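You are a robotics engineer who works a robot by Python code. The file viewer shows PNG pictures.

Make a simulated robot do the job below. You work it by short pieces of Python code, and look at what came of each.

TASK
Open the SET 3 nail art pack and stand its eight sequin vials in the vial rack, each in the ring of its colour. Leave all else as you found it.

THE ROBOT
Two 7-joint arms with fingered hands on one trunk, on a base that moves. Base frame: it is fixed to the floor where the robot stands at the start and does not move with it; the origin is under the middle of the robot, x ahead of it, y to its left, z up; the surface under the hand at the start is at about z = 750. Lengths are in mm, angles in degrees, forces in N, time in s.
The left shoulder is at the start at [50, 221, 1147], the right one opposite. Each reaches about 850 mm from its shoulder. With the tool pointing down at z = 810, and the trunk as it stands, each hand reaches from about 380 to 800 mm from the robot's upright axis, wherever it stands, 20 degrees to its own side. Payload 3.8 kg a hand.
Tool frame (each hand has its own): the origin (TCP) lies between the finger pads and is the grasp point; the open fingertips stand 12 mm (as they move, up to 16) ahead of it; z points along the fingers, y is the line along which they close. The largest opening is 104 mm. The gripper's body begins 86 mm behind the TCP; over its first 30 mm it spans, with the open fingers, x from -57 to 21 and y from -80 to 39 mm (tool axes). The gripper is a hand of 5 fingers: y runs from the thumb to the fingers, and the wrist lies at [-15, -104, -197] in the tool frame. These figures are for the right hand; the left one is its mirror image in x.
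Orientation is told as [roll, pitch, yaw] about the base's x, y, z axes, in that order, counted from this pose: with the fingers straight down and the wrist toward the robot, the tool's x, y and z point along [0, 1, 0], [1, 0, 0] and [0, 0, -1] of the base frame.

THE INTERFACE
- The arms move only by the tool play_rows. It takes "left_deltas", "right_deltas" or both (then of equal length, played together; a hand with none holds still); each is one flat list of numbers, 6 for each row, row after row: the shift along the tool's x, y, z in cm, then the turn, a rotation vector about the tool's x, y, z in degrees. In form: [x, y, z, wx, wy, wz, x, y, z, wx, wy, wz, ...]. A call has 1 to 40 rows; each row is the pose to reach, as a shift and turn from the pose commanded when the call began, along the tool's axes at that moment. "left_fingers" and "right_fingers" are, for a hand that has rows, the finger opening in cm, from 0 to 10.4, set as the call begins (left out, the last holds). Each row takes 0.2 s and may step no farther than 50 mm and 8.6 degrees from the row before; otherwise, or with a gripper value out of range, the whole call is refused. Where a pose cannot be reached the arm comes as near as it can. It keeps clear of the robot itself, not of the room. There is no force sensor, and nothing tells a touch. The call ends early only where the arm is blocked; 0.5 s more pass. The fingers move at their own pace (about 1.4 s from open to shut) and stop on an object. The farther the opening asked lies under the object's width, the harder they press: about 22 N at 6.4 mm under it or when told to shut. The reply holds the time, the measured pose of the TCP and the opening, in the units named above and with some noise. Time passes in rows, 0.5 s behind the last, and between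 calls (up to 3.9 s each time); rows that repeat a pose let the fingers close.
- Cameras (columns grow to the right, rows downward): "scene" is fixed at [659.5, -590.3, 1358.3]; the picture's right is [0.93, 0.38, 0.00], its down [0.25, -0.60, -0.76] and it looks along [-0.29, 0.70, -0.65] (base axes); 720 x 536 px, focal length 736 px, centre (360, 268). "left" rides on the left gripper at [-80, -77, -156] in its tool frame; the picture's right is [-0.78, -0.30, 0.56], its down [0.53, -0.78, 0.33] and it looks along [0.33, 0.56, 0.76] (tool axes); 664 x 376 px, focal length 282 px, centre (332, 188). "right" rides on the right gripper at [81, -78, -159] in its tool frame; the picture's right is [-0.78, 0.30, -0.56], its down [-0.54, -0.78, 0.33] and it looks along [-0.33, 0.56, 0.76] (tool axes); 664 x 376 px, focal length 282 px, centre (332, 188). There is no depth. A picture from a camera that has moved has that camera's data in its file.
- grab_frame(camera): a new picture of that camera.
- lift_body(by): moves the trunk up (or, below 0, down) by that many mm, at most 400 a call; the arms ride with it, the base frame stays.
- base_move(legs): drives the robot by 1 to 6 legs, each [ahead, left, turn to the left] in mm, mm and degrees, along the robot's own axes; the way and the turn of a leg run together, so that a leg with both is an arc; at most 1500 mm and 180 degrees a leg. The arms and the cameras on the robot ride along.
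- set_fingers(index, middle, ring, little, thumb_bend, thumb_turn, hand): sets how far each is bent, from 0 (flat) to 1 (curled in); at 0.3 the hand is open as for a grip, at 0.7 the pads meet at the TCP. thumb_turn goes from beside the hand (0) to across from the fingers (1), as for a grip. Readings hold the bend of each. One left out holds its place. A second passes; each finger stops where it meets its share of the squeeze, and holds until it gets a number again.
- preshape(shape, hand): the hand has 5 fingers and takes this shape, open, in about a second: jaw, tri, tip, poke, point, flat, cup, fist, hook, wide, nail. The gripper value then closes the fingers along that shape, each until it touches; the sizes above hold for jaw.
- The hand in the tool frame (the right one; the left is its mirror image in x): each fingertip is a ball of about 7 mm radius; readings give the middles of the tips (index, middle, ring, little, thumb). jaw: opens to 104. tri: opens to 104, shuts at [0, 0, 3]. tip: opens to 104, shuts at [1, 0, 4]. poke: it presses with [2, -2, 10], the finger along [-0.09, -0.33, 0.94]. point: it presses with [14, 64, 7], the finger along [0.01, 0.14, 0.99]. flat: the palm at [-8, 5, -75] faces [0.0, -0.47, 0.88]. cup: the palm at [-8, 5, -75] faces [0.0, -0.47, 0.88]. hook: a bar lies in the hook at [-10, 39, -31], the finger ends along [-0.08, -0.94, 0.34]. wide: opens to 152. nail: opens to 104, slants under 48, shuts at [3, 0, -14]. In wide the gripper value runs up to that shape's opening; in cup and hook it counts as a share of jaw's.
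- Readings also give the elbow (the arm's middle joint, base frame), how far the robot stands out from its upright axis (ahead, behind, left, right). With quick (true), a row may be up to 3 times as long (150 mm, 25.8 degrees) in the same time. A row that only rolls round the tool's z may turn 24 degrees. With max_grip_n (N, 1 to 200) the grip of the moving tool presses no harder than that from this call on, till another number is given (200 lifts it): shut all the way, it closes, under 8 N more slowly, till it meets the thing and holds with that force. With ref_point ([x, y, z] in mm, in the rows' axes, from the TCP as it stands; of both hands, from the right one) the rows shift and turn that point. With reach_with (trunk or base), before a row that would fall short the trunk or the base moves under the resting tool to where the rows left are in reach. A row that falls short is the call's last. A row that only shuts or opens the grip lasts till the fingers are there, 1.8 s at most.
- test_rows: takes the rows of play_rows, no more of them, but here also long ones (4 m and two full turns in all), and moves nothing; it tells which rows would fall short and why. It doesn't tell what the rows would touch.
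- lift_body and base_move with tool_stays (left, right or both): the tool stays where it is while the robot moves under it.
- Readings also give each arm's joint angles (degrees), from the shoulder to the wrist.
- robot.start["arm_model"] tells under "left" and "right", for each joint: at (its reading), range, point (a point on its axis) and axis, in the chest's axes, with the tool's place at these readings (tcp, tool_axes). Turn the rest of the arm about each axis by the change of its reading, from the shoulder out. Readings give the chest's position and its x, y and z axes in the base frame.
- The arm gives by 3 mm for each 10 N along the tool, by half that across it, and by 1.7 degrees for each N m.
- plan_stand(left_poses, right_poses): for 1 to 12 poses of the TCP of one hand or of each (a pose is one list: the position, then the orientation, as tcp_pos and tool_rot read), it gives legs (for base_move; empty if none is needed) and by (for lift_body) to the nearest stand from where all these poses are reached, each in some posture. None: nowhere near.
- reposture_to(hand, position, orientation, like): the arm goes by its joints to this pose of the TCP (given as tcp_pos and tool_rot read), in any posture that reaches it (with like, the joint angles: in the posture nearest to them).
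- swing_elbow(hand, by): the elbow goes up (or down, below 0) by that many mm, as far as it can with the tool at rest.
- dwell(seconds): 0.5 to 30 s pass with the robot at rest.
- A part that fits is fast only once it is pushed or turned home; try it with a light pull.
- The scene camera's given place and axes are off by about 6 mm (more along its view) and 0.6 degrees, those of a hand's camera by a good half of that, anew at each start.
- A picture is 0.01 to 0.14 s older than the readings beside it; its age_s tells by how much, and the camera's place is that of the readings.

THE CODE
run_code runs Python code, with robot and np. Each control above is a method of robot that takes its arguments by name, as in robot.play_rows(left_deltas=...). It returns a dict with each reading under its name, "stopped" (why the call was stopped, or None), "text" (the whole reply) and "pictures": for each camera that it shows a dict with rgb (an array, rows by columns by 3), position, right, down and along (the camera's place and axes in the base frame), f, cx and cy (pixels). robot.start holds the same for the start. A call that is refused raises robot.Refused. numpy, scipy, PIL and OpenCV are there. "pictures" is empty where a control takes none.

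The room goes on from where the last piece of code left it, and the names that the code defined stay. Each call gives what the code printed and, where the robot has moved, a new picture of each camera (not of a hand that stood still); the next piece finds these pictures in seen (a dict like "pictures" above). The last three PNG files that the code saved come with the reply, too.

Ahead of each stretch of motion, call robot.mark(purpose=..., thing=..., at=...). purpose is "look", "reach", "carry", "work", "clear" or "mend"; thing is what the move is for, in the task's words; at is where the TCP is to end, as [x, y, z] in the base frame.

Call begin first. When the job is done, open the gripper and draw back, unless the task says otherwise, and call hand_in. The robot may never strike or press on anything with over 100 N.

Request:
begin()

```text
The code runs in /workdir/runs/start0.
clock: 0.0
left_tcp_pos: [591.6, 76.4, 946.9]
left_tool_rot: [0.1, 0.0, -0.1]
left_finger_gap: 103.6
left_shape: jaw
left_bend: [0.3, 0.3, 0.3, 0.3, 0.3, 0.97]
left_fingertips: [[-5.4, 58.0, 3.4], [10.6, 59.3, 4.6], [27.6, 60.4, -0.2], [43.4, 56.9, -18.9], [-0.2, -59.1, 2.1]]
left_joint angles: [70.8, 28.4, -56.6, 97.2, 36.7, -88.9, 52.0]
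left_elbow: [299.7, 336.8, 1037.3]
right_tcp_pos: [457.8, -301.9, 982.8]
right_tool_rot: [0.0, 0.0, -0.1]
right_finger_gap: 103.8
right_shape: jaw
right_bend: [0.3, 0.3, 0.3, 0.3, 0.3, 0.97]
right_fingertips: [[6.1, 57.2, 3.0], [-11.2, 59.4, 4.3], [-27.4, 58.7, -0.8], [-42.4, 57.6, -18.6], [0.2, -59.2, 1.5]]
right_joint angles: [3.5, 101.1, 7.5, 129.7, 73.0, -58.4, 49.4]
right_elbow: [85.0, -505.1, 1203.4]
trunk travel left (down, up): [-225.0, 231.0]
robot x, y, heading: [-0.7, -3.0, 0.2]
stands out: [667.0, 316.0, 415.0, 581.0]
chest position: [10.9, -0.4, 1152.1]
chest axes: [[0.99, 0.0, -0.1411], [0.0, 1.0, 0.0001], [0.1411, -0.0001, 0.99]]
at 0 s; pictures: scene, right, left
```

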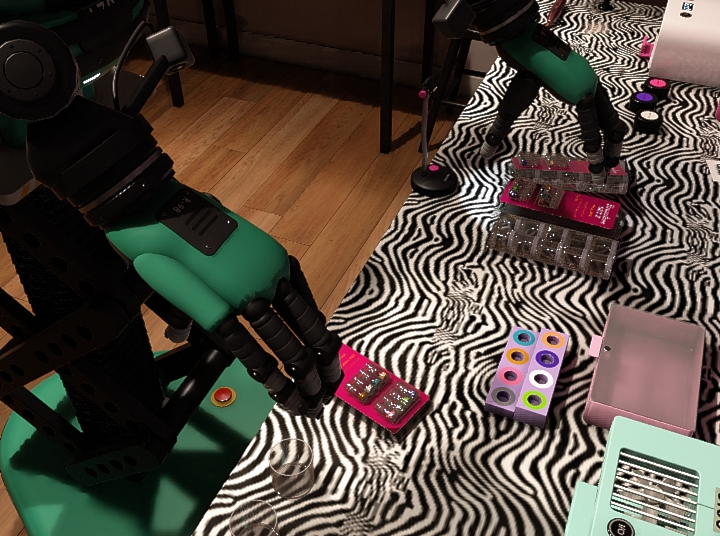

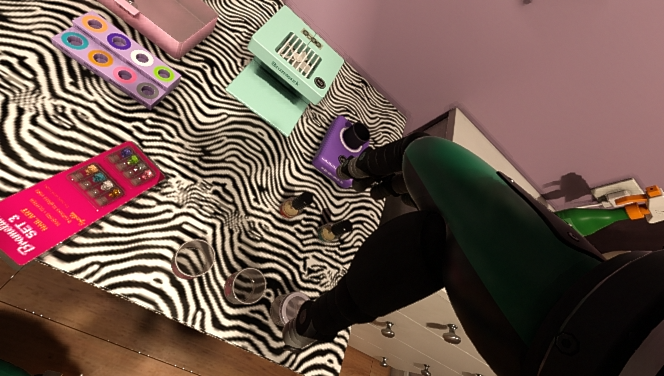

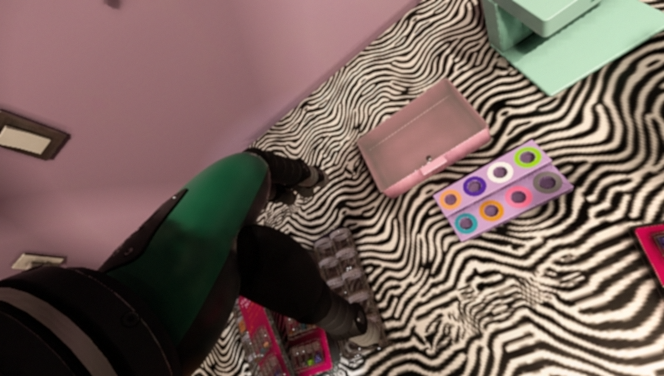

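```python
import numpy as np, cv2, json
from PIL import Image
print(robot.start.keys())
P=robot.start['pictures']
for k,v in P.items():
    print(k,{a:b for a,b in v.items() if a!='rgb'})
print(robot.start['arm_model'])
def crop(pic,box,s,name):
    im=Image.fromarray(pic['rgb'] if isinstance(pic,dict) else pic).crop(box)
    im=im.resize((int(im.width*s),int(im.height*s)),Image.BICUBIC); im.save(name)
crop(P['scene'],(300,300,600,460),4,'a.png')
crop(P['right'],(0,110,200,280),6,'b.png')
crop(P['scene'],(460,130,660,300),6,'c.png')
```

```text
dict_keys(['stopped', 'text', 'clock', 'left_tcp_pos', 'left_tool_rot', 'left_finger_gap', 'left_shape', 'left_bend', 'left_fingertips', 'left_joint angles', 'left_elbow', 'right_tcp_pos', 'right_tool_rot', 'right_finger_gap', 'right_shape', 'right_bend', 'right_fingertips', 'right_joint angles', 'right_elbow', 'trunk travel left (down, up)', 'robot x, y, heading', 'stands out', 'chest position', 'chest axes', 'pictures', 'arm_model'])
scene {'position': array([ 659.5, -590.3, 1358.3]), 'right': array([0.9251, 0.3798, 0.    ]), 'down': array([ 0.2464, -0.6002, -0.7609]), 'along': array([-0.289 ,  0.7039, -0.6488]), 'f': 736.3, 'cx': 360.0, 'cy': 268.0, 'age_s': 0.047}
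right {'position': array([ 379.7, -219. , 1142.5]), 'right': array([ 0.2967, -0.775 ,  0.558 ]), 'down': array([-0.7758, -0.5363, -0.3324]), 'along': array([ 0.5568, -0.3343, -0.7605]), 'f': 281.5, 'cx': 332.0, 'cy': 188.0, 'age_s': 0.045}
left {'position': array([ 513.7,   -4.7, 1103.7]), 'right': array([-0.2963, -0.7761, -0.5567]), 'down': array([-0.7765,  0.5351, -0.3328]), 'along': array([ 0.5562,  0.3337, -0.7611]), 'f': 281.5, 'cx': 332.0, 'cy': 188.0, 'age_s': 0.045}
{'left': {'at': [70.82, 28.44, -56.6, 97.2, 36.75, -88.91, 52.01], 'range': [[-66.0, 170.0], [-23.0, 147.0], [-147.0, 147.0], [2.0, 144.0], [-164.0, 164.0], [-115.0, 115.0], [-172.0, 172.0]], 'point': [[39.7, 152.2, 0.2], [39.7, 221.2, 0.2], [112.5, 262.9, -25.1], [298.7, 338.5, -72.6], [372.1, 267.1, -35.3], [472.0, 91.3, 59.0], [511.0, 91.3, 20.2]], 'axis': [[0.0, -1.0, 0.0001], [0.3283, 0.0001, 0.9446], [-0.8306, -0.4762, 0.2888], [-0.0265, -0.4841, -0.8746], [-0.4478, 0.788, -0.4226], [-0.556, -0.6155, -0.5586], [-0.7086, -0.0002, 0.7056]], 'slides': [False, False, False, False, False, False, False], 'tcp': [603.3, 76.4, -121.5], 'tool_axes': [[-0.0001, 1.0, 0.0001], [0.99, 0.0001, 0.1413], [0.1413, 0.0002, -0.99]]}, 'right': {'at': [3.48, 101.09, 7.53, 129.74, 73.04, -58.37, 49.36], 'range': [[-66.0, 170.0], [-23.0, 147.0], [-147.0, 147.0], [2.0, 144.0], [-164.0, 164.0], [-115.0, 115.0], [-172.0, 172.0]], 'point': [[39.7, -152.0, 0.2], [39.7, -221.0, 0.2], [38.7, -307.0, 17.1], [65.3, -506.8, 61.9], [163.6, -460.8, 72.2], [333.6, -316.6, 77.2], [372.6, -316.6, 38.4]], 'axis': [[0.0, -1.0, 0.0001], [-0.9981, 0.0, -0.0609], [-0.0117, -0.9813, 0.192], [-0.1901, 0.1907, 0.9631], [0.7624, 0.6467, 0.0225], [0.5362, -0.6508, 0.5375], [0.7083, 0.0005, -0.7059]], 'slides': [False, False, False, False, False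, False, False], 'tcp': [464.8, -301.5, -103.4], 'tool_axes': [[-0.0008, 1.0, -0.0001], [0.99, 0.0008, 0.1409], [0.1409, 0.0001, -0.99]]}}
at 0 s; pictures: a.png, b.png, c.png
```

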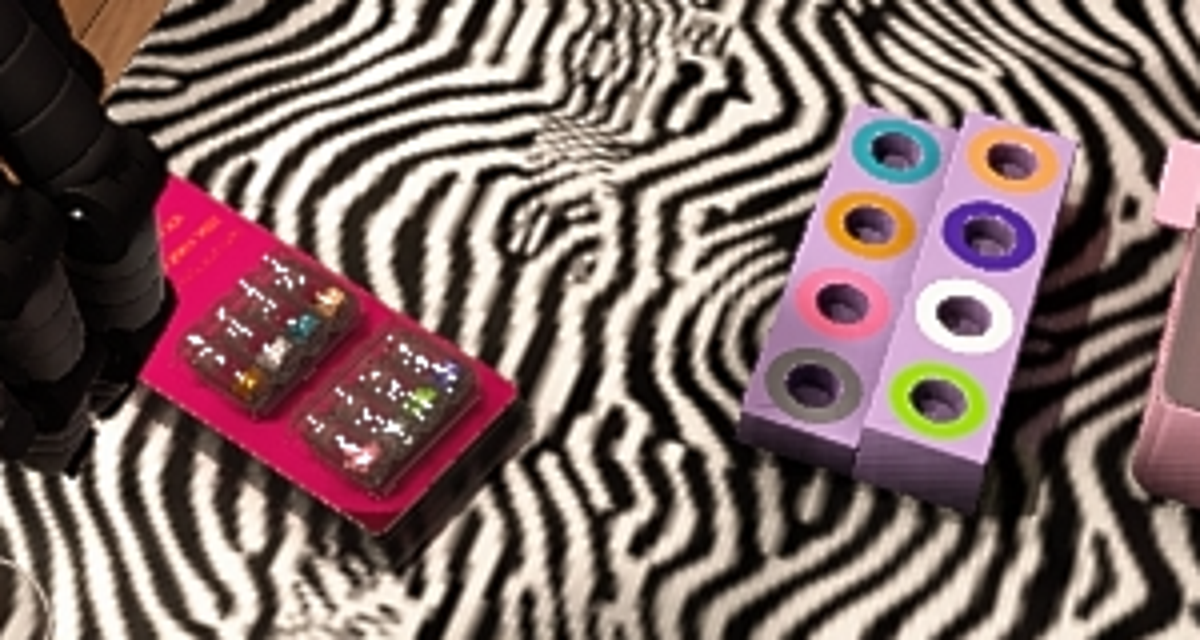

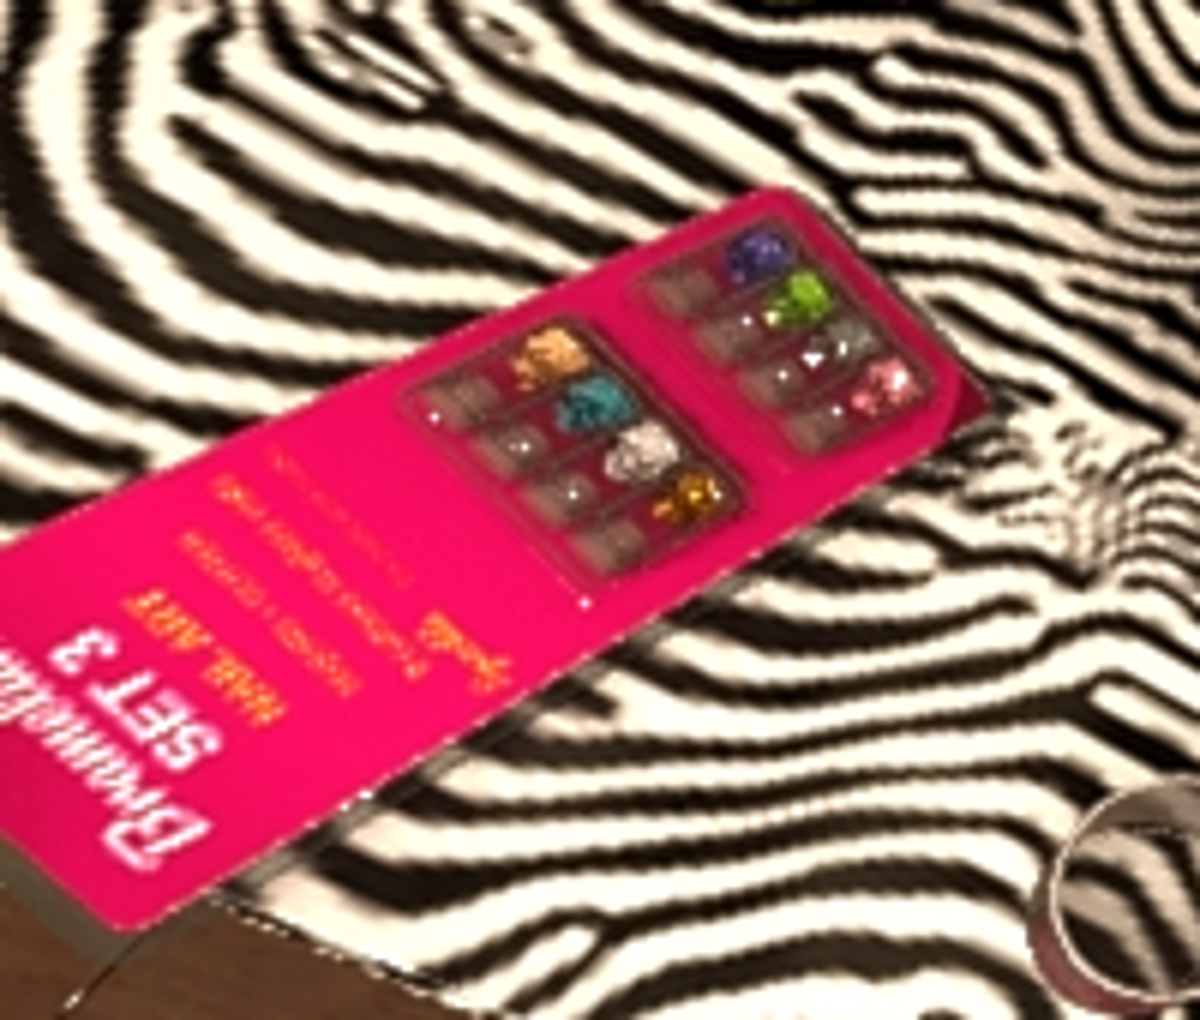

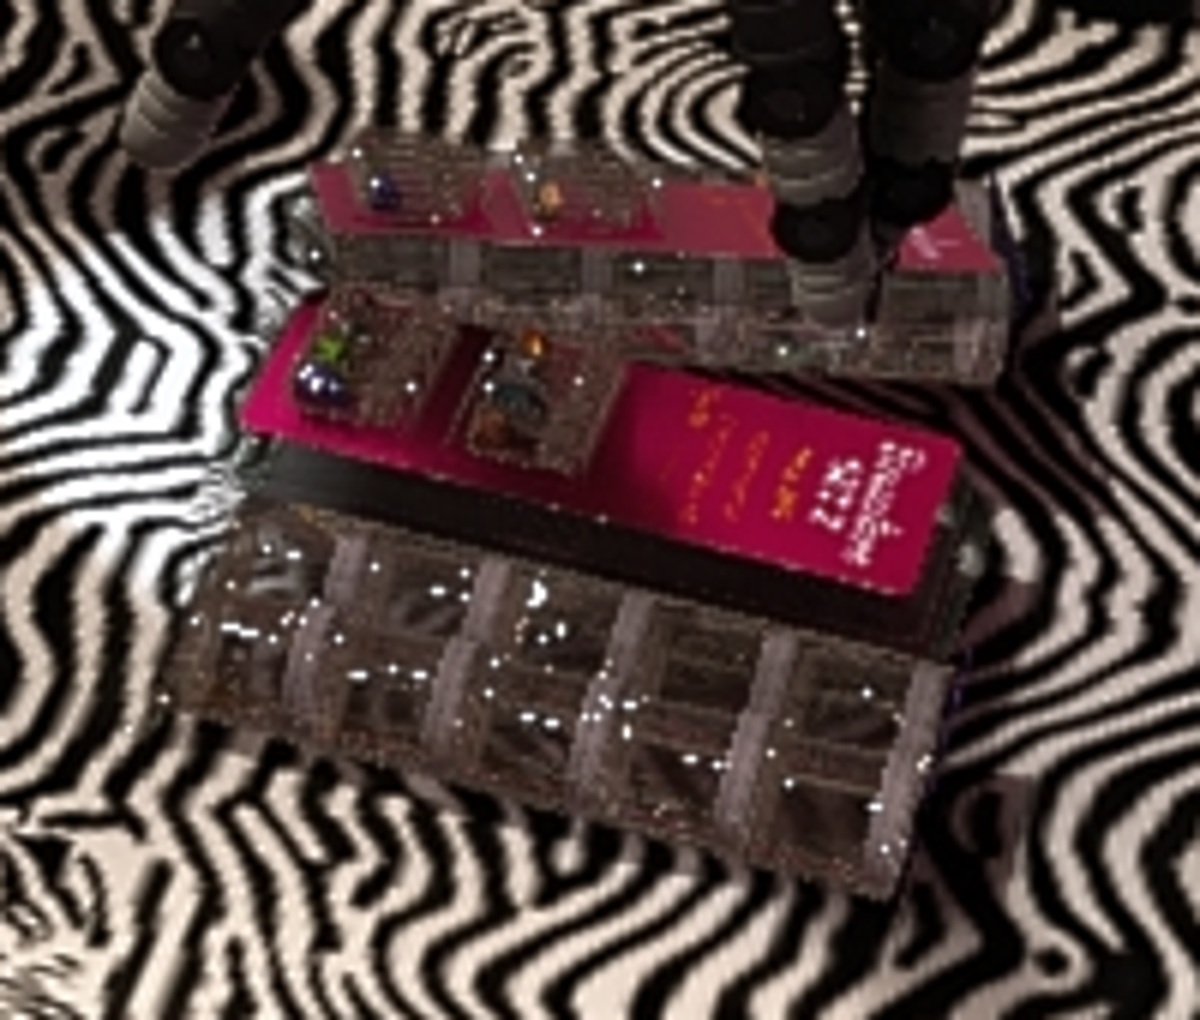

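```python
def grab(cam,n=1):
    ims=[]
    for i in range(n):
        r=robot.grab_frame(camera=cam); p=r['pictures'][cam]; ims.append(p['rgb'].astype(np.float32))
    p=dict(p); p['rgb']=np.clip(np.mean(ims,0),0,255).astype(np.uint8); return p
def ray(p,u,v):
    d=np.array(p['along'])+(u-p['cx'])/p['f']*np.array(p['right'])+(v-p['cy'])/p['f']*np.array(p['down'])
    return np.array(p['position'],float),d/np.linalg.norm(d)
def onz(p,u,v,z):
    o,d=ray(p,u,v); return o+d*(z-o[2])/d[2]
def proj(p,X):
    X=np.array(X,float)-p['position']; z=X@p['along']
    return np.stack([p['cx']+p['f']*(X@p['right'])/z,p['cy']+p['f']*(X@p['down'])/z],-1)
def tri(*obs):
    A=np.zeros((3,3));b=np.zeros(3)
    for p,u,v in obs:
        o,d=ray(p,u,v);M=np.eye(3)-np.outer(d,d);A+=M;b+=M@o
    X=np.linalg.solve(A,b)
    return X,[np.round(proj(p,X)-[u,v],1) for p,u,v in obs]
def ortho(p,x0,x1,y0,y1,z,s,name=None,gamma=1,grid=20):
    # picture: up = +x, left = +y
    xs=np.arange(x1,x0,-1/s);ys=np.arange(y1,y0,-1/s)
    Y,X=np.meshgrid(ys,xs);uv=proj(p,np.stack([X,Y,np.full_like(X,z)],-1)).astype(np.float32)
    im=cv2.remap(p['rgb'],uv[...,0]-.5,uv[...,1]-.5,cv2.INTER_CUBIC)
    im=(255*(im/255.)**gamma).astype(np.uint8)
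    if grid:
        for x in np.arange(np.ceil(x0/grid)*grid,x1,grid):
            r=int((x1-x)*s);cv2.line(im,(0,r),(12,r),(0,255,255),1);cv2.putText(im,str(int(x)),(14,r+4),0,.4,(0,255,255),1)
        for y in np.arange(np.ceil(y0/grid)*grid,y1,grid):
            c=int((y1-y)*s);cv2.line(im,(c,0),(c,12),(0,255,255),1);cv2.putText(im,str(int(y)),(c-14,24),0,.4,(0,255,255),1)
    if name: Image.fromarray(im).save(name)
    return im
def crop(pic,box,s,name,gamma=1):
    a=pic['rgb'] if isinstance(pic,dict) else pic
    a=(255*(a/255.)**gamma).astype(np.uint8)
    im=Image.fromarray(a).crop(box)
    im=im.resize((int(im.width*s),int(im.height*s)),Image.BICUBIC); im.save(name)
S0=grab('scene',6);R0=grab('right',6);L0=grab('left',6)
crop(S0,(320,330,450,450),9,'a.png',0.55)
crop(R0,(0,130,180,290),7,'b.png',0.6)
crop(L0,(200,200,400,376),6,'c.png',0.7)
```

```text
at 0 s; pictures: a.png, b.png, c.png
```

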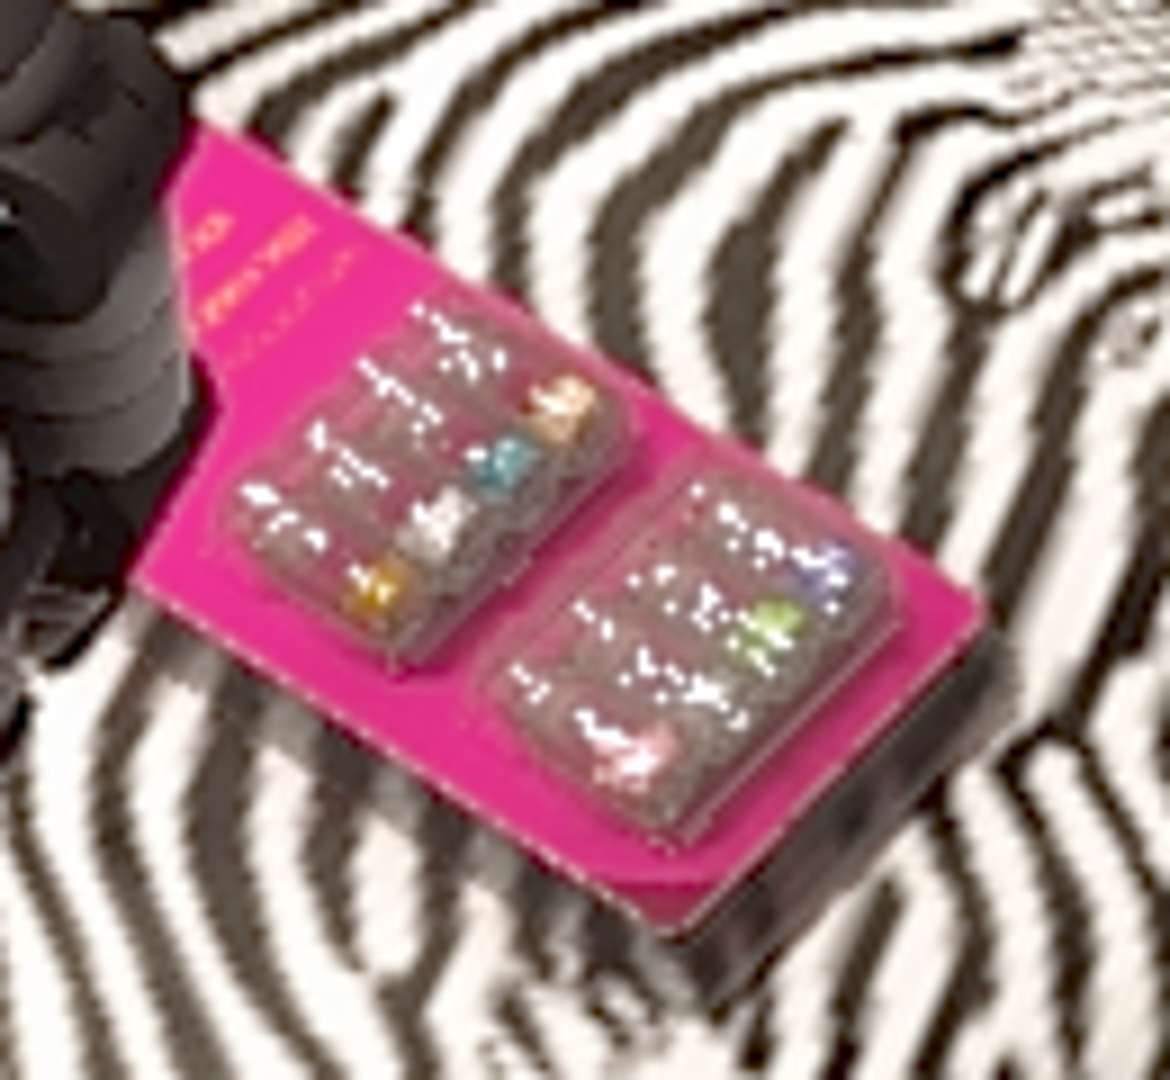

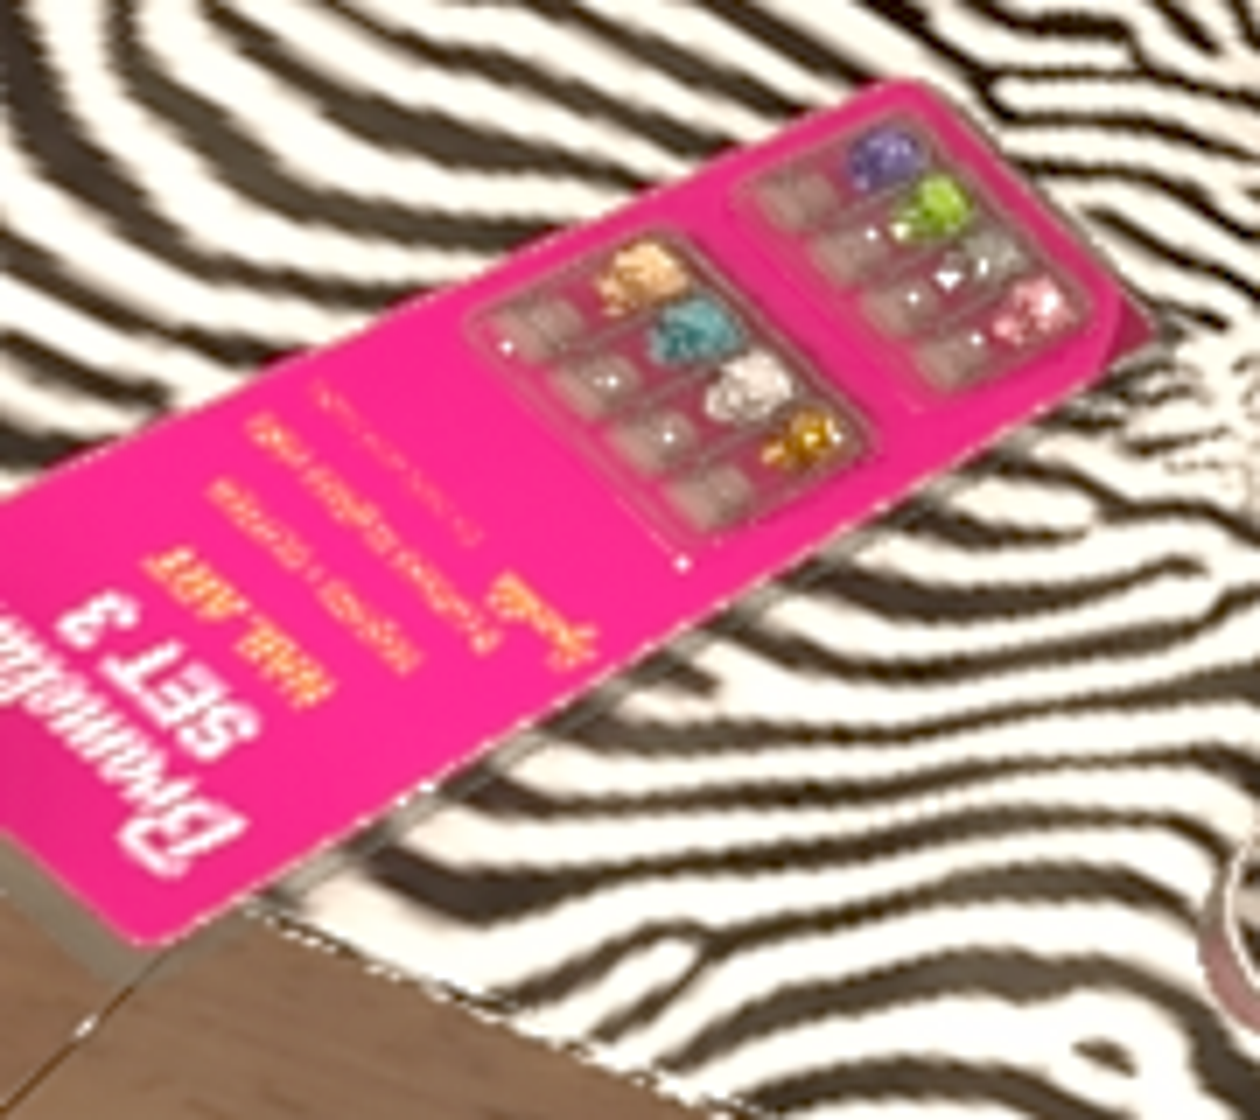

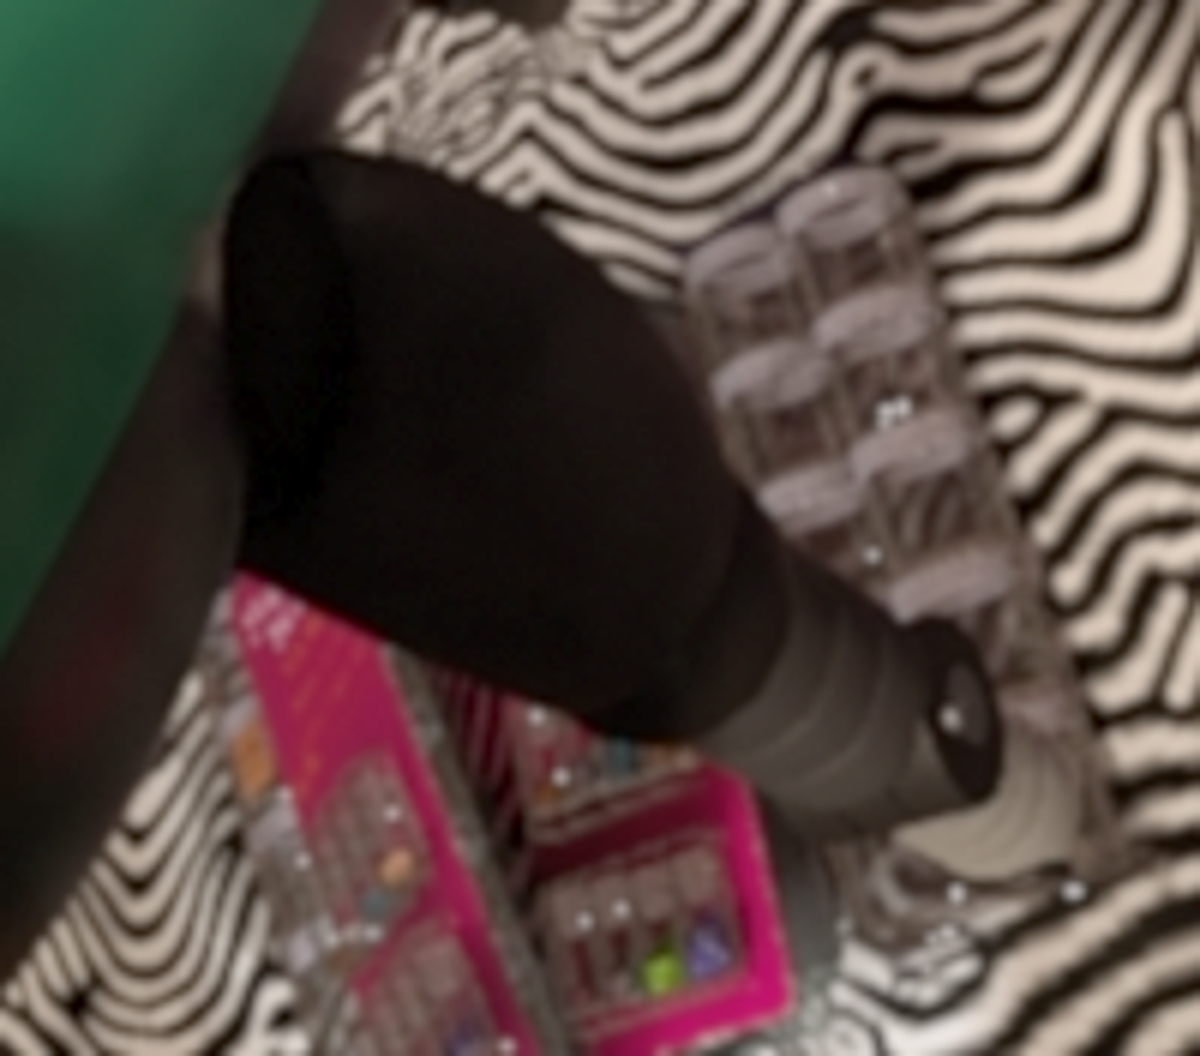

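```python
np.set_printoptions(precision=1,suppress=True,linewidth=150)
sc=lambda u,v:(S0,320+u/9,330+v/9); rc=lambda u,v:(R0,u/7,130+v/7)
print('tab corner',tri(sc(675,940),rc(1165,330)))
print('far left',tri(sc(992,607),rc(905,70)))
for n,a,b in [('peach',(560,405),(645,275)),('teal',(500,462),(695,333)),('white',(435,522),(752,388)),('gold',(378,588),(808,440)),('purple',(820,570),(885,158)),('green',(765,630),(935,207)),('pink',(630,757),(1035,310))]:
    print(n,tri(sc(*a),rc(*b)))
crop(R0,(40,0,200,120),8,'a.png',0.8)
crop(L0,(420,130,664,300),5,'b.png',0.8)
crop(S0,(470,310,590,440),8,'c.png',0.8)
```

```text
tab corner (array([ 523.3, -169.3,  768.5]), [array([-0.3,  0.2]), array([-0.1, -0.2])])
far left (array([ 540.7, -112.2,  768.4]), [array([-0.2,  0.1]), array([-0. , -0.1])])
peach (array([ 486.9, -109.9,  777.1]), [array([-0.3,  0.1]), array([-0.1, -0.2])])
teal (array([ 483.2, -119.7,  775.9]), [array([-0.4,  0.2]), array([-0.1, -0.4])])
white (array([ 479.7, -130.7,  776. ]), [array([-0.3,  0.2]), array([-0.1, -0.3])])
gold (array([ 476.9, -141. ,  774.6]), [array([-0.3,  0.1]), array([-0.1, -0.3])])
purple (array([ 522.5, -121.3,  776.3]), [array([-0.5,  0.3]), array([-0.1, -0.5])])
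green (array([ 519.5, -131.4,  776. ]), [array([-0.5,  0.3]), array([-0.1, -0.5])])
pink (array([ 512.1, -153.3,  775.9]), [array([-0.1,  0. ]), array([-0., -0.])])
at 0 s; pictures: a.png, b.png, c.png
```

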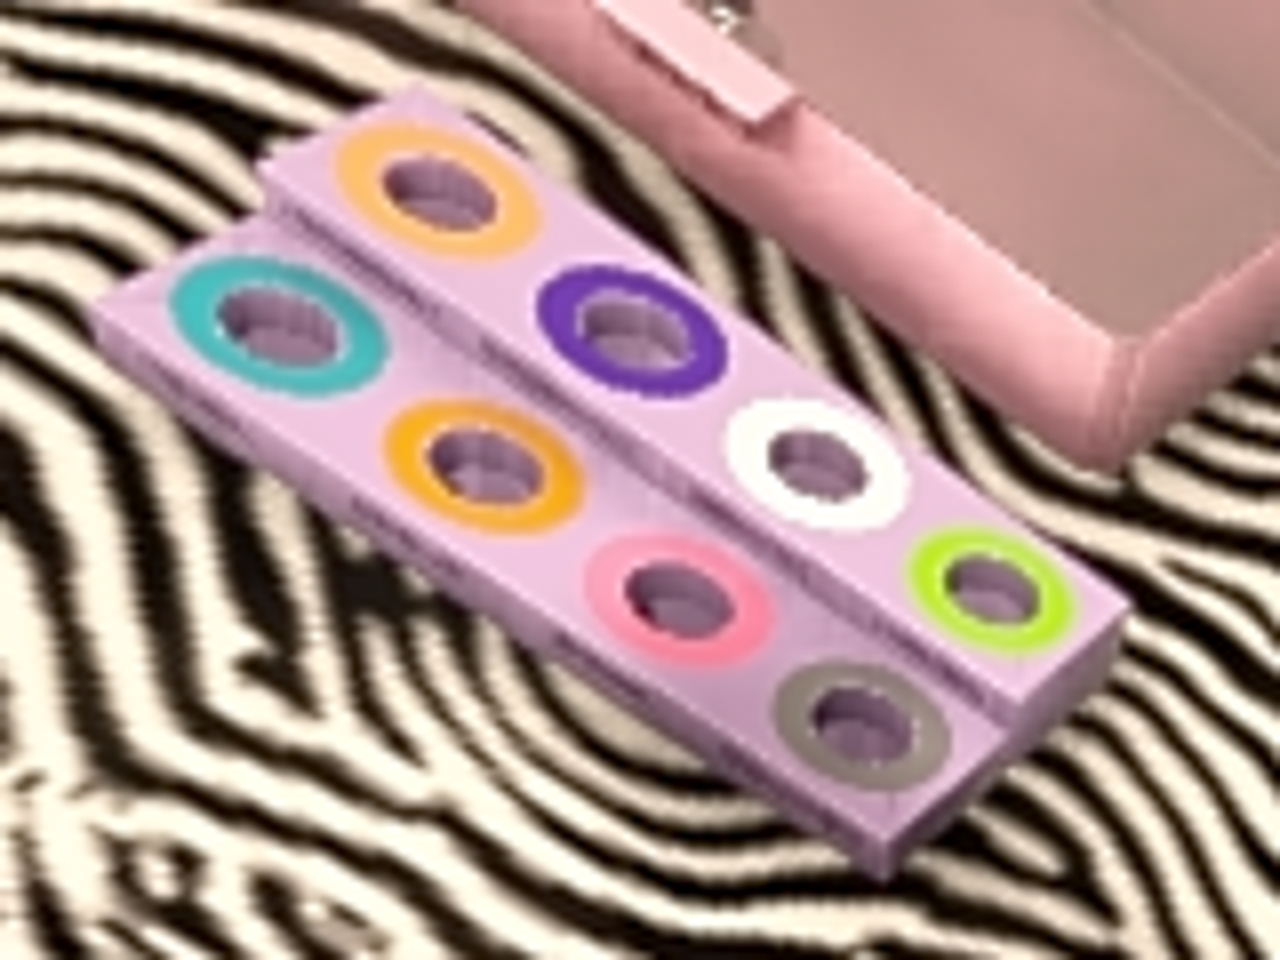

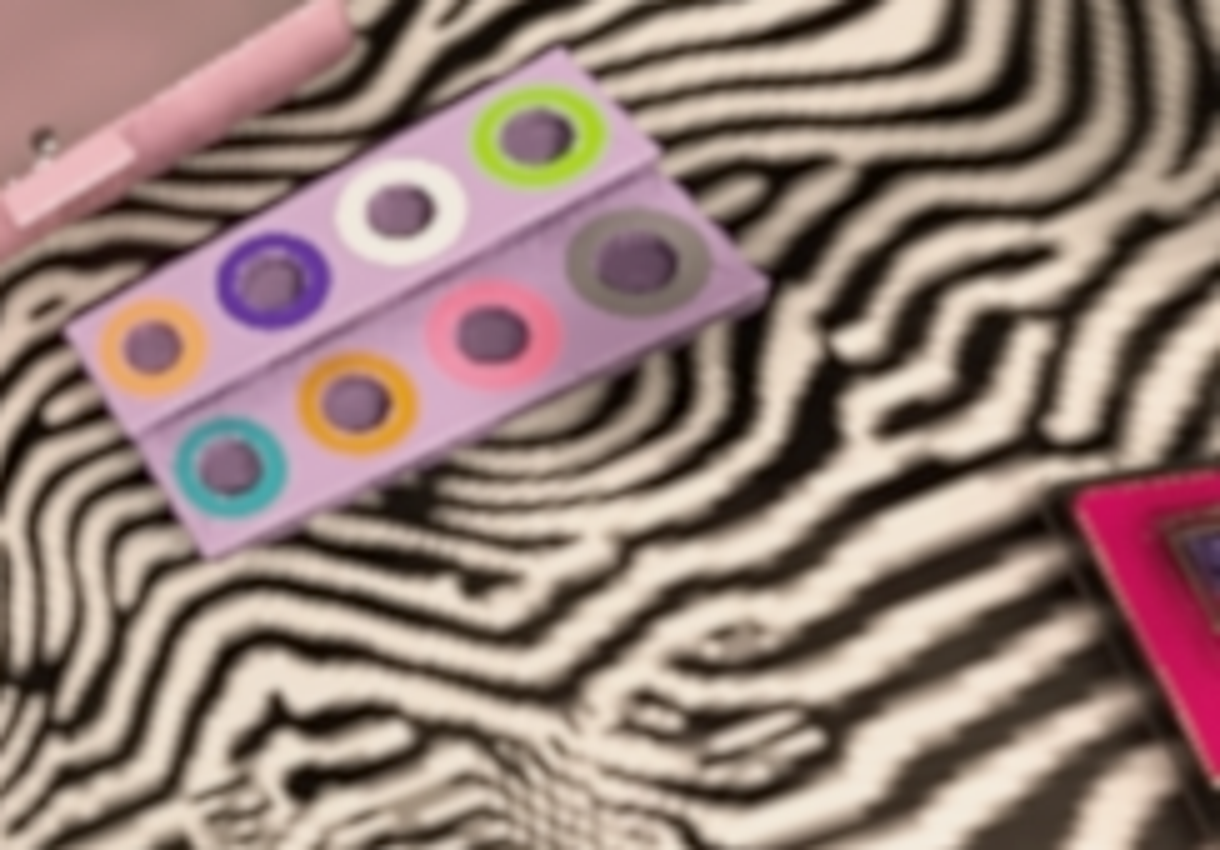

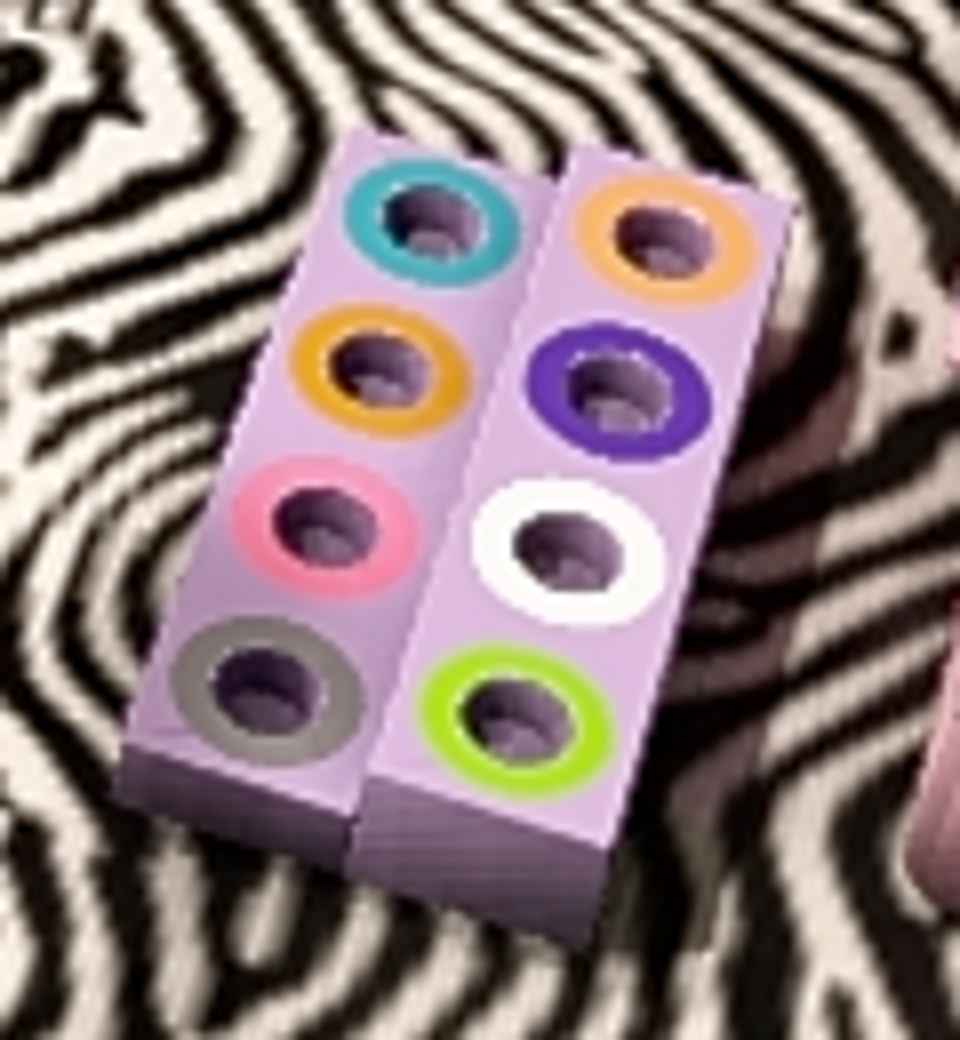

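```python
ringS=dict(teal=(432,222),gold=(380,371),pink=(324,527),grey=(267,691),peach=(664,242),purple=(619,392),white=(568,552),green=(516,720))
ringR=dict(teal=(278,326),gold=(484,467),pink=(679,600),grey=(862,725),peach=(438,193),purple=(632,331),white=(816,465),green=(992,590))
ringL=dict(teal=(231,467),gold=(357,403),pink=(493,335),grey=(638,263),peach=(153,348),purple=(273,281),white=(401,211),green=(538,136))
ring={}
for k in ringS:
    a=(S0,470+ringS[k][0]/8,310+ringS[k][1]/8);b=(R0,40+ringR[k][0]/8,ringR[k][1]/8);c=(L0,420+ringL[k][0]/5,130+ringL[k][1]/5)
    X,e=tri(a,b,c);ring[k]=X
    print(k,X,e,tri(a,b)[0],tri(b,c)[0],tri(a,c)[0])
ortho(R0,330,570,-220,-20,768.5,5,'a.png',0.7)
ortho(S0,330,570,-220,-20,768.5,5,'b.png',0.7)
print(onz(S0,470+587/8,310+945/8,750),onz(S0,470+112/8,310+797/8,750))
```

```text
teal [612.1   3.5 772.7] [array([0.8, 0.5]), array([-2.2, -0.7]), array([ 1.2, -0.7])] [611.2   0.2 775.9] [614.2   4.5 768.8] [611.5   4.7 772.4]
gold [612.  -25.4 771.3] [array([1. , 0.7]), array([-2.4, -0.7]), array([ 1.6, -0.8])] [610.8 -29.1 775.2] [614.6 -24.6 766.5] [611.3 -23.9 770.9]
pink [611.6 -54.6 770.2] [array([1.2, 0.9]), array([-2.7, -0.7]), array([ 2. , -1.1])] [610.3 -58.7 774.9] [614.7 -54.2 764.7] [610.9 -52.9 769.7]
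grey [611.3 -83.8 769.2] [array([1.2, 1.1]), array([-2.8, -0.7]), array([ 2.3, -1.4])] [610.  -87.9 774.4] [614.6 -83.8 763.2] [610.5 -81.8 768.5]
peach [642.3   2.9 781.2] [array([0.5, 0.6]), array([-2.7, -0.6]), array([ 0.8, -1.5])] [641.6  -0.9 784.9] [644.6   3.7 777.4] [641.7   4.5 780.3]
purple [642.3 -26.1 780.4] [array([0.6, 0.8]), array([-2.7, -0.6]), array([ 1.1, -1.6])] [641.4 -29.9 784.4] [645.  -25.5 775.9] [641.6 -24.3 779.6]
white [642.  -55.2 779.1] [array([0.9, 1. ]), array([-2.8, -0.7]), array([ 1.6, -1.6])] [640.8 -59.3 783.8] [645.4 -54.9 773.6] [641.3 -53.2 778.4]
green [641.9 -84.6 778.3] [array([1. , 1.2]), array([-3. , -0.7]), array([ 2. , -1.9])] [640.4 -88.8 783.5] [645.7 -84.7 772.1] [641.  -82.4 777.5]
[655.8 -91.3 750. ] [593.9 -91.2 750. ]
at 0 s; pictures: a.png, b.png
```

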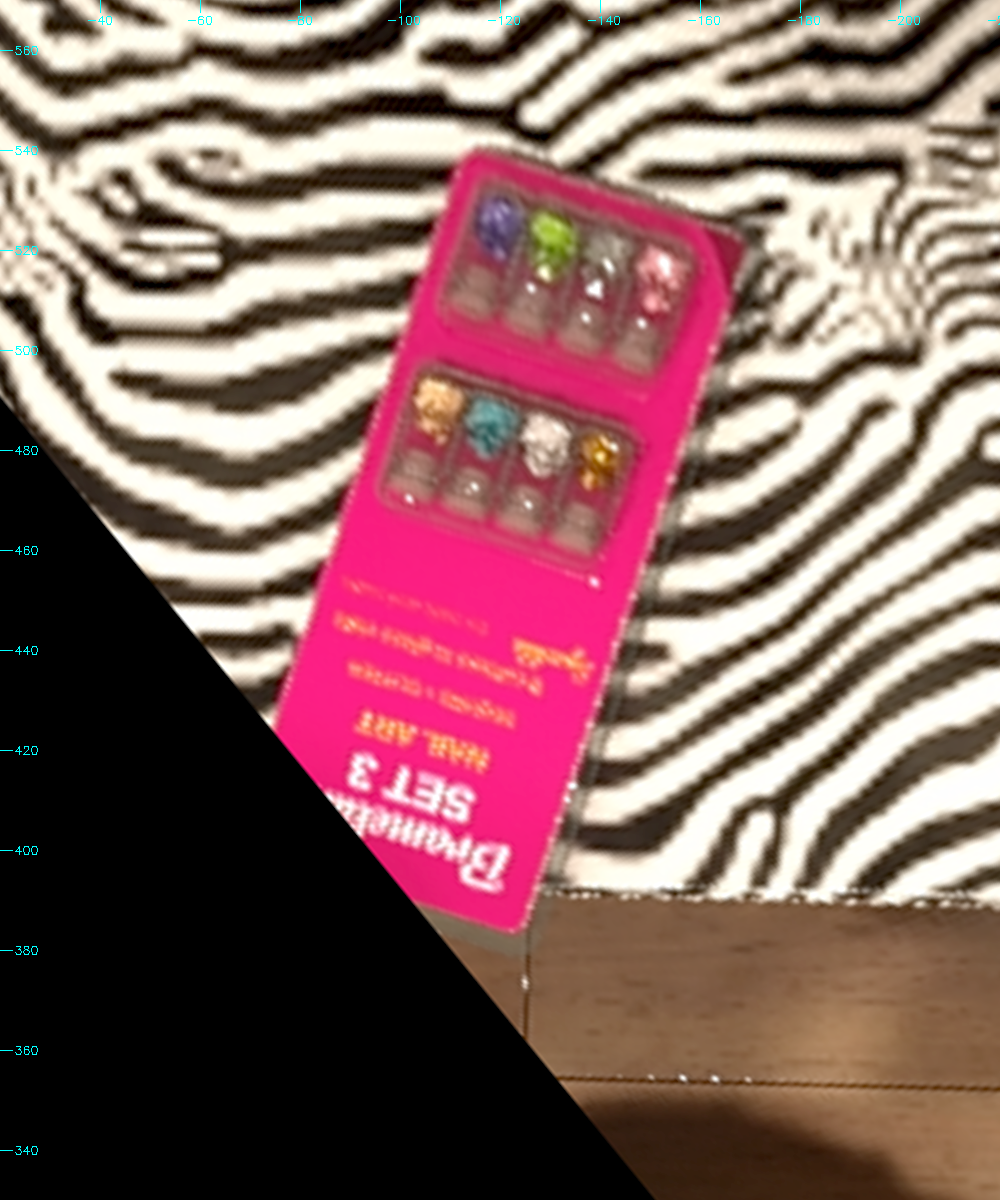

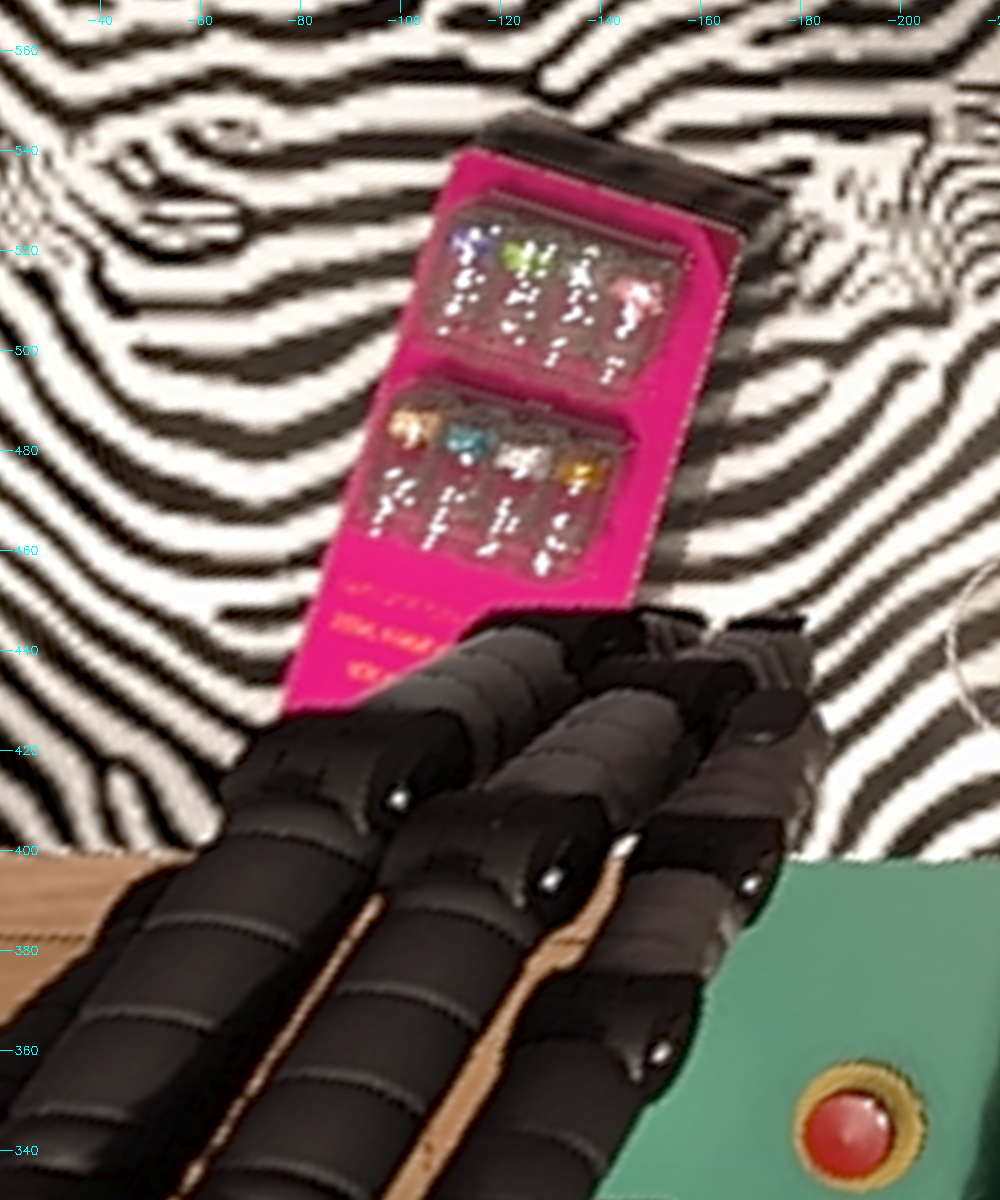

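```python
from scipy.spatial.transform import Rotation as Rot
from scipy.optimize import least_squares
def gray_ortho(p,x0,x1,y0,y1,z,s):
    xs=np.arange(x1,x0,-1/s);ys=np.arange(y1,y0,-1/s)
    Y,X=np.meshgrid(ys,xs);Pw=np.stack([X,Y,np.full_like(X,z)],-1);uv=proj(p,Pw).astype(np.float32)
    im=cv2.remap(p['rgb'],uv[...,0]-.5,uv[...,1]-.5,cv2.INTER_LINEAR)
    h,w=p['rgb'].shape[:2]
    ok=(uv[...,0]>1)&(uv[...,0]<w-1)&(uv[...,1]>1)&(uv[...,1]<h-1)&((Pw-p['position'])@p['along']>10)
    return cv2.cvtColor(im,cv2.COLOR_RGB2GRAY).astype(np.float32),ok
def match(pa,pb,z=750,box=(395,800,-420,200),s=1.0,half=18,srch=14,step=25,thr=0.88):
    x0,x1,y0,y1=box
    A,oa=gray_ortho(pa,*box,z,s);B,ob=gray_ortho(pb,*box,z,s)
    A=cv2.GaussianBlur(A,(0,0),0.9);B=cv2.GaussianBlur(B,(0,0),0.9)
    out=[];m=half+srch
    for r in range(m,A.shape[0]-m,step):
        for c in range(m,A.shape[1]-m,step):
            if not oa[r-half:r+half+1,c-half:c+half+1].all() or not ob[r-half-4:r+half+5,c-half-4:c+half+5].all(): continue
            T=A[r-half:r+half+1,c-half:c+half+1]
            if T.std()<35: continue
            C=cv2.matchTemplate(B[r-m:r+m+1,c-m:c+m+1],T,cv2.TM_CCOEFF_NORMED)
            i,j=np.unravel_index(C.argmax(),C.shape)
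            if C[i,j]<thr or i in(0,C.shape[0]-1) or j in (0,C.shape[1]-1): continue
            g=np.array([C[i+1,j]-C[i-1,j],C[i,j+1]-C[i,j-1]])/2
            hxy=(C[i+1,j+1]-C[i+1,j-1]-C[i-1,j+1]+C[i-1,j-1])/4
            H=np.array([[C[i+1,j]+C[i-1,j]-2*C[i,j],hxy],[hxy,C[i,j+1]+C[i,j-1]-2*C[i,j]]])
            if np.linalg.eigvalsh(H).max()>-0.012: continue
            d=-np.linalg.solve(H,g)
            if abs(d).max()>1.2: continue
            Xa=[x1-r/s,y1-c/s,z];Xb=[x1-(r+i-srch+d[0])/s,y1-(c+j-srch+d[1])/s,z]
            out.append(np.r_[proj(pa,Xa),proj(pb,Xb),Xa[:2],np.array(Xb[:2])-Xa[:2]])
    return np.array(out)
for a,b,n in[(S0,R0,'SR'),(S0,L0,'SL'),(R0,L0,'RL')]:
    M=match(a,b);print(n,len(M));print(M[::max(1,len(M)//10),4:])
```

```text
SR 53
[[ 693.   -82.     6.4   -7.4]
 [ 668.  -157.     5.    -7.3]
 [ 643.  -182.     4.    -6.9]
 [ 618.  -207.     3.4   -6.6]
 [ 593.  -207.     3.2   -6.3]
 [ 568.  -107.     4.9   -5.8]
 [ 543.   -32.     5.9   -4.9]
 [ 543.  -182.     3.3   -5.7]
 [ 518.  -182.     3.    -5.4]
 [ 493.  -182.     2.9   -5.1]
 [ 468.  -182.     2.3   -4.5]]
SL 57
[[ 768.   143.     1.3  -12. ]
 [ 693.  -107.     1.4   -3.1]
 [ 668.  -132.     1.9   -2.2]
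 [ 643.    93.     3.8   -9.7]
 [ 618.   118.     4.9  -10.6]
 [ 593.   118.     5.5  -10.5]
 [ 568.    93.     5.9   -9.7]
 [ 568.   -32.     4.9   -4.4]
 [ 543.   118.     6.7  -10.6]
 [ 543.    -7.     5.6   -5.3]
 [ 518.    43.     6.9   -7.3]
 [ 493.    -7.     6.9   -5.1]]
RL 34
[[ 768.  -107.    -6.4    3.9]
 [ 743.  -107.    -6.     4. ]
 [ 718.  -107.    -5.3    4. ]
 [ 693.  -107.    -4.6    3.9]
 [ 693.  -182.    -5.6    9.3]
 [ 668.   -32.   -13.1  -12.2]
 [ 643.  -132.    -3.1    4. ]
 [ 593.    18.    -2.8   -1.6]
 [ 568.    -7.    -1.1    0. ]
 [ 568.   -82.    -0.8    2.6]
 [ 543.   -32.    -0.4    0.2]
 [ 518.   -57.     0.8    1.8]]
at 0 s; pictures: none, as the robot has not moved
```

```python
R00=np.array([[0,1,0],[1,0,0],[0,0,-1.]]).T
def RM(rpy): return Rot.from_euler('xyz',rpy,degrees=True).as_matrix()@R00
def RPY(R): return Rot.from_matrix(R@R00.T).as_euler('xyz',degrees=True)
last=robot.start
cmd={h:(np.array(last[h+'_tcp_pos'],float),RM(last[h+'_tool_rot'])) for h in('left','right')}
def meas(h,r=None):
    r=r or last
    return np.array(r[h+'_tcp_pos'],float),RM(r[h+'_tool_rot'])
def path(start,wps,v=40,w=7.5,ease=True,n=None):
    # wps: list of (pos,R); polyline resampled at about v mm and w degrees a row
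    pts=[start]+[(np.array(p,float),R) for p,R in wps]
    c=[max(np.linalg.norm(b[0]-a[0])/v,np.degrees(Rot.from_matrix(a[1].T@b[1]).magnitude())/w,1e-6) for a,b in zip(pts,pts[1:])]
    cum=np.r_[0,np.cumsum(c)];tot=cum[-1]
    if n is None: n=max(1,int(np.ceil(tot))+(1 if ease and tot>1.5 else 0))
    if ease and n>=3:
        st=np.ones(n);st[0]=st[-1]=0.5;ts=np.cumsum(st)/st.sum()
    else: ts=np.arange(1,n+1)/n
    out=[]
    for t in ts*tot:
        i=min(np.searchsorted(cum,t-1e-9)-1,len(c)-1);i=max(i,0);f=min(1,(t-cum[i])/c[i]);a,b=pts[i],pts[i+1]
        out.append((a[0]+(b[0]-a[0])*f,a[1]@Rot.from_rotvec(Rot.from_matrix(a[1].T@b[1]).as_rotvec()*f).as_matrix()))
    return out
def deltas(h,rows):
    p0,R0_=cmd[h];o=[]
    for p,R in rows: o+=list(R0_.T@(p-p0)/10)+list(np.degrees(Rot.from_matrix(R0_.T@R).as_rotvec()))
    return [float(x) for x in o]
def show(r,hs=('left','right')):
    print('t',r['clock'],'stopped',r['stopped'])
    for h in hs:
        p,R=meas(h,r)
        print(h,p,np.array(r[h+'_tool_rot']),'gap',r[h+'_finger_gap'],'err',p-cmd[h][0],'J',r[h+'_joint angles'])
def play(left=None,right=None,lf=None,rf=None,quiet=False,**kw):
    global last
    rows={h:list(x) for h,x in(('left',left),('right',right)) if x is not None}
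    n=max(len(x) for x in rows.values())
    for h in rows:
        rows[h]+= [rows[h][-1]]*(n-len(rows[h])); kw[h+'_deltas']=deltas(h,rows[h])
    if lf is not None: kw['left_fingers']=lf/10
    if rf is not None: kw['right_fingers']=rf/10
    r=robot.play_rows(**kw);last=r
    for h in rows: cmd[h]=rows[h][-1]
    if r['stopped']:
        print(r['text'])
        for h in rows: cmd[h]=meas(h,r)
    if not quiet: show(r,rows.keys())
    return r
def test(h,rows):
    r=robot.test_rows(**{h+'_deltas':deltas(h,rows)});print(r['text'])
frames=[dict(cam='scene',pic=S0),dict(cam='right',pic=R0),dict(cam='left',pic=L0)]
rows=path(cmd['right'],[([505,-180,835],RM([0,0,0]))])
test('right',rows)
robot.mark(purpose='reach',thing='SET 3 nail art pack',at=[505,-180,835])
r=play(right=rows)
print(r['text'])
R1=grab('right',6);S1=grab('scene',6)
crop(R1,(0,130,330,376),4,'a.png',0.75)
ortho(R1,370,560,-200,-50,768.5,6,'b.png',0.7)
```

```text
every row is in reach
right fingertips at the last pose, as now bent (base frame): [[562.0, -173.0, 834.0], [563.0, -190.0, 833.0], [563.0, -207.0, 837.0], [561.0, -222.0, 856.0], [445.0, -180.0, 835.0]]
t 1.7 stopped None
right [ 503.1 -181.   836.5] [0.  0.1 0. ] gap 103.6 err [-1.9 -1.   1.5] J [-52.0, 136.4, 34.7, 118.8, 45.1, -44.3, 97.5]
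clock: 1.7
left_tcp_pos: [591.6, 76.2, 946.8]
left_tool_rot: [0.1, 0.0, -0.1]
left_finger_gap: 103.6
left_shape: jaw
left_bend: [0.3, 0.3, 0.3, 0.3, 0.3, 0.97]
left_fingertips: [[-5.4, 58.0, 3.4], [10.6, 59.3, 4.6], [27.6, 60.4, -0.2], [43.4, 56.9, -18.9], [-0.2, -59.1, 2.1]]
left_joint angles: [70.8, 28.4, -56.6, 97.2, 36.7, -88.9, 52.0]
left_elbow: [299.7, 336.8, 1037.3]
right_tcp_pos: [503.1, -181.0, 836.5]
right_tool_rot: [0.0, 0.1, 0.0]
right_finger_gap: 103.6
right_shape: jaw
right_bend: [0.3, 0.3, 0.3, 0.3, 0.3, 0.97]
right_fingertips: [[6.1, 57.2, 3.0], [-11.2, 59.4, 4.3], [-27.4, 58.7, -0.8], [-42.4, 57.6, -18.6], [0.2, -59.2, 1.5]]
right_joint angles: [-52.0, 136.4, 34.7, 118.8, 45.1, -44.3, 97.5]
right_elbow: [255.4, -408.9, 1236.5]
right joints allow a turn about the tool's z of: [50.0, -40.0]
trunk travel left (down, up): [-225.0, 231.0]
robot x, y, heading: [-0.7, -3.0, 0.2]
stands out: [667.0, 316.0, 415.0, 489.0]
chest position: [10.9, -0.4, 1152.1]
chest axes: [[0.99, 0.0, -0.141], [0.0, 1.0, 0.0001], [0.141, -0.0001, 0.99]]
at 2 s; pictures: scene, right, a.png, b.png
```

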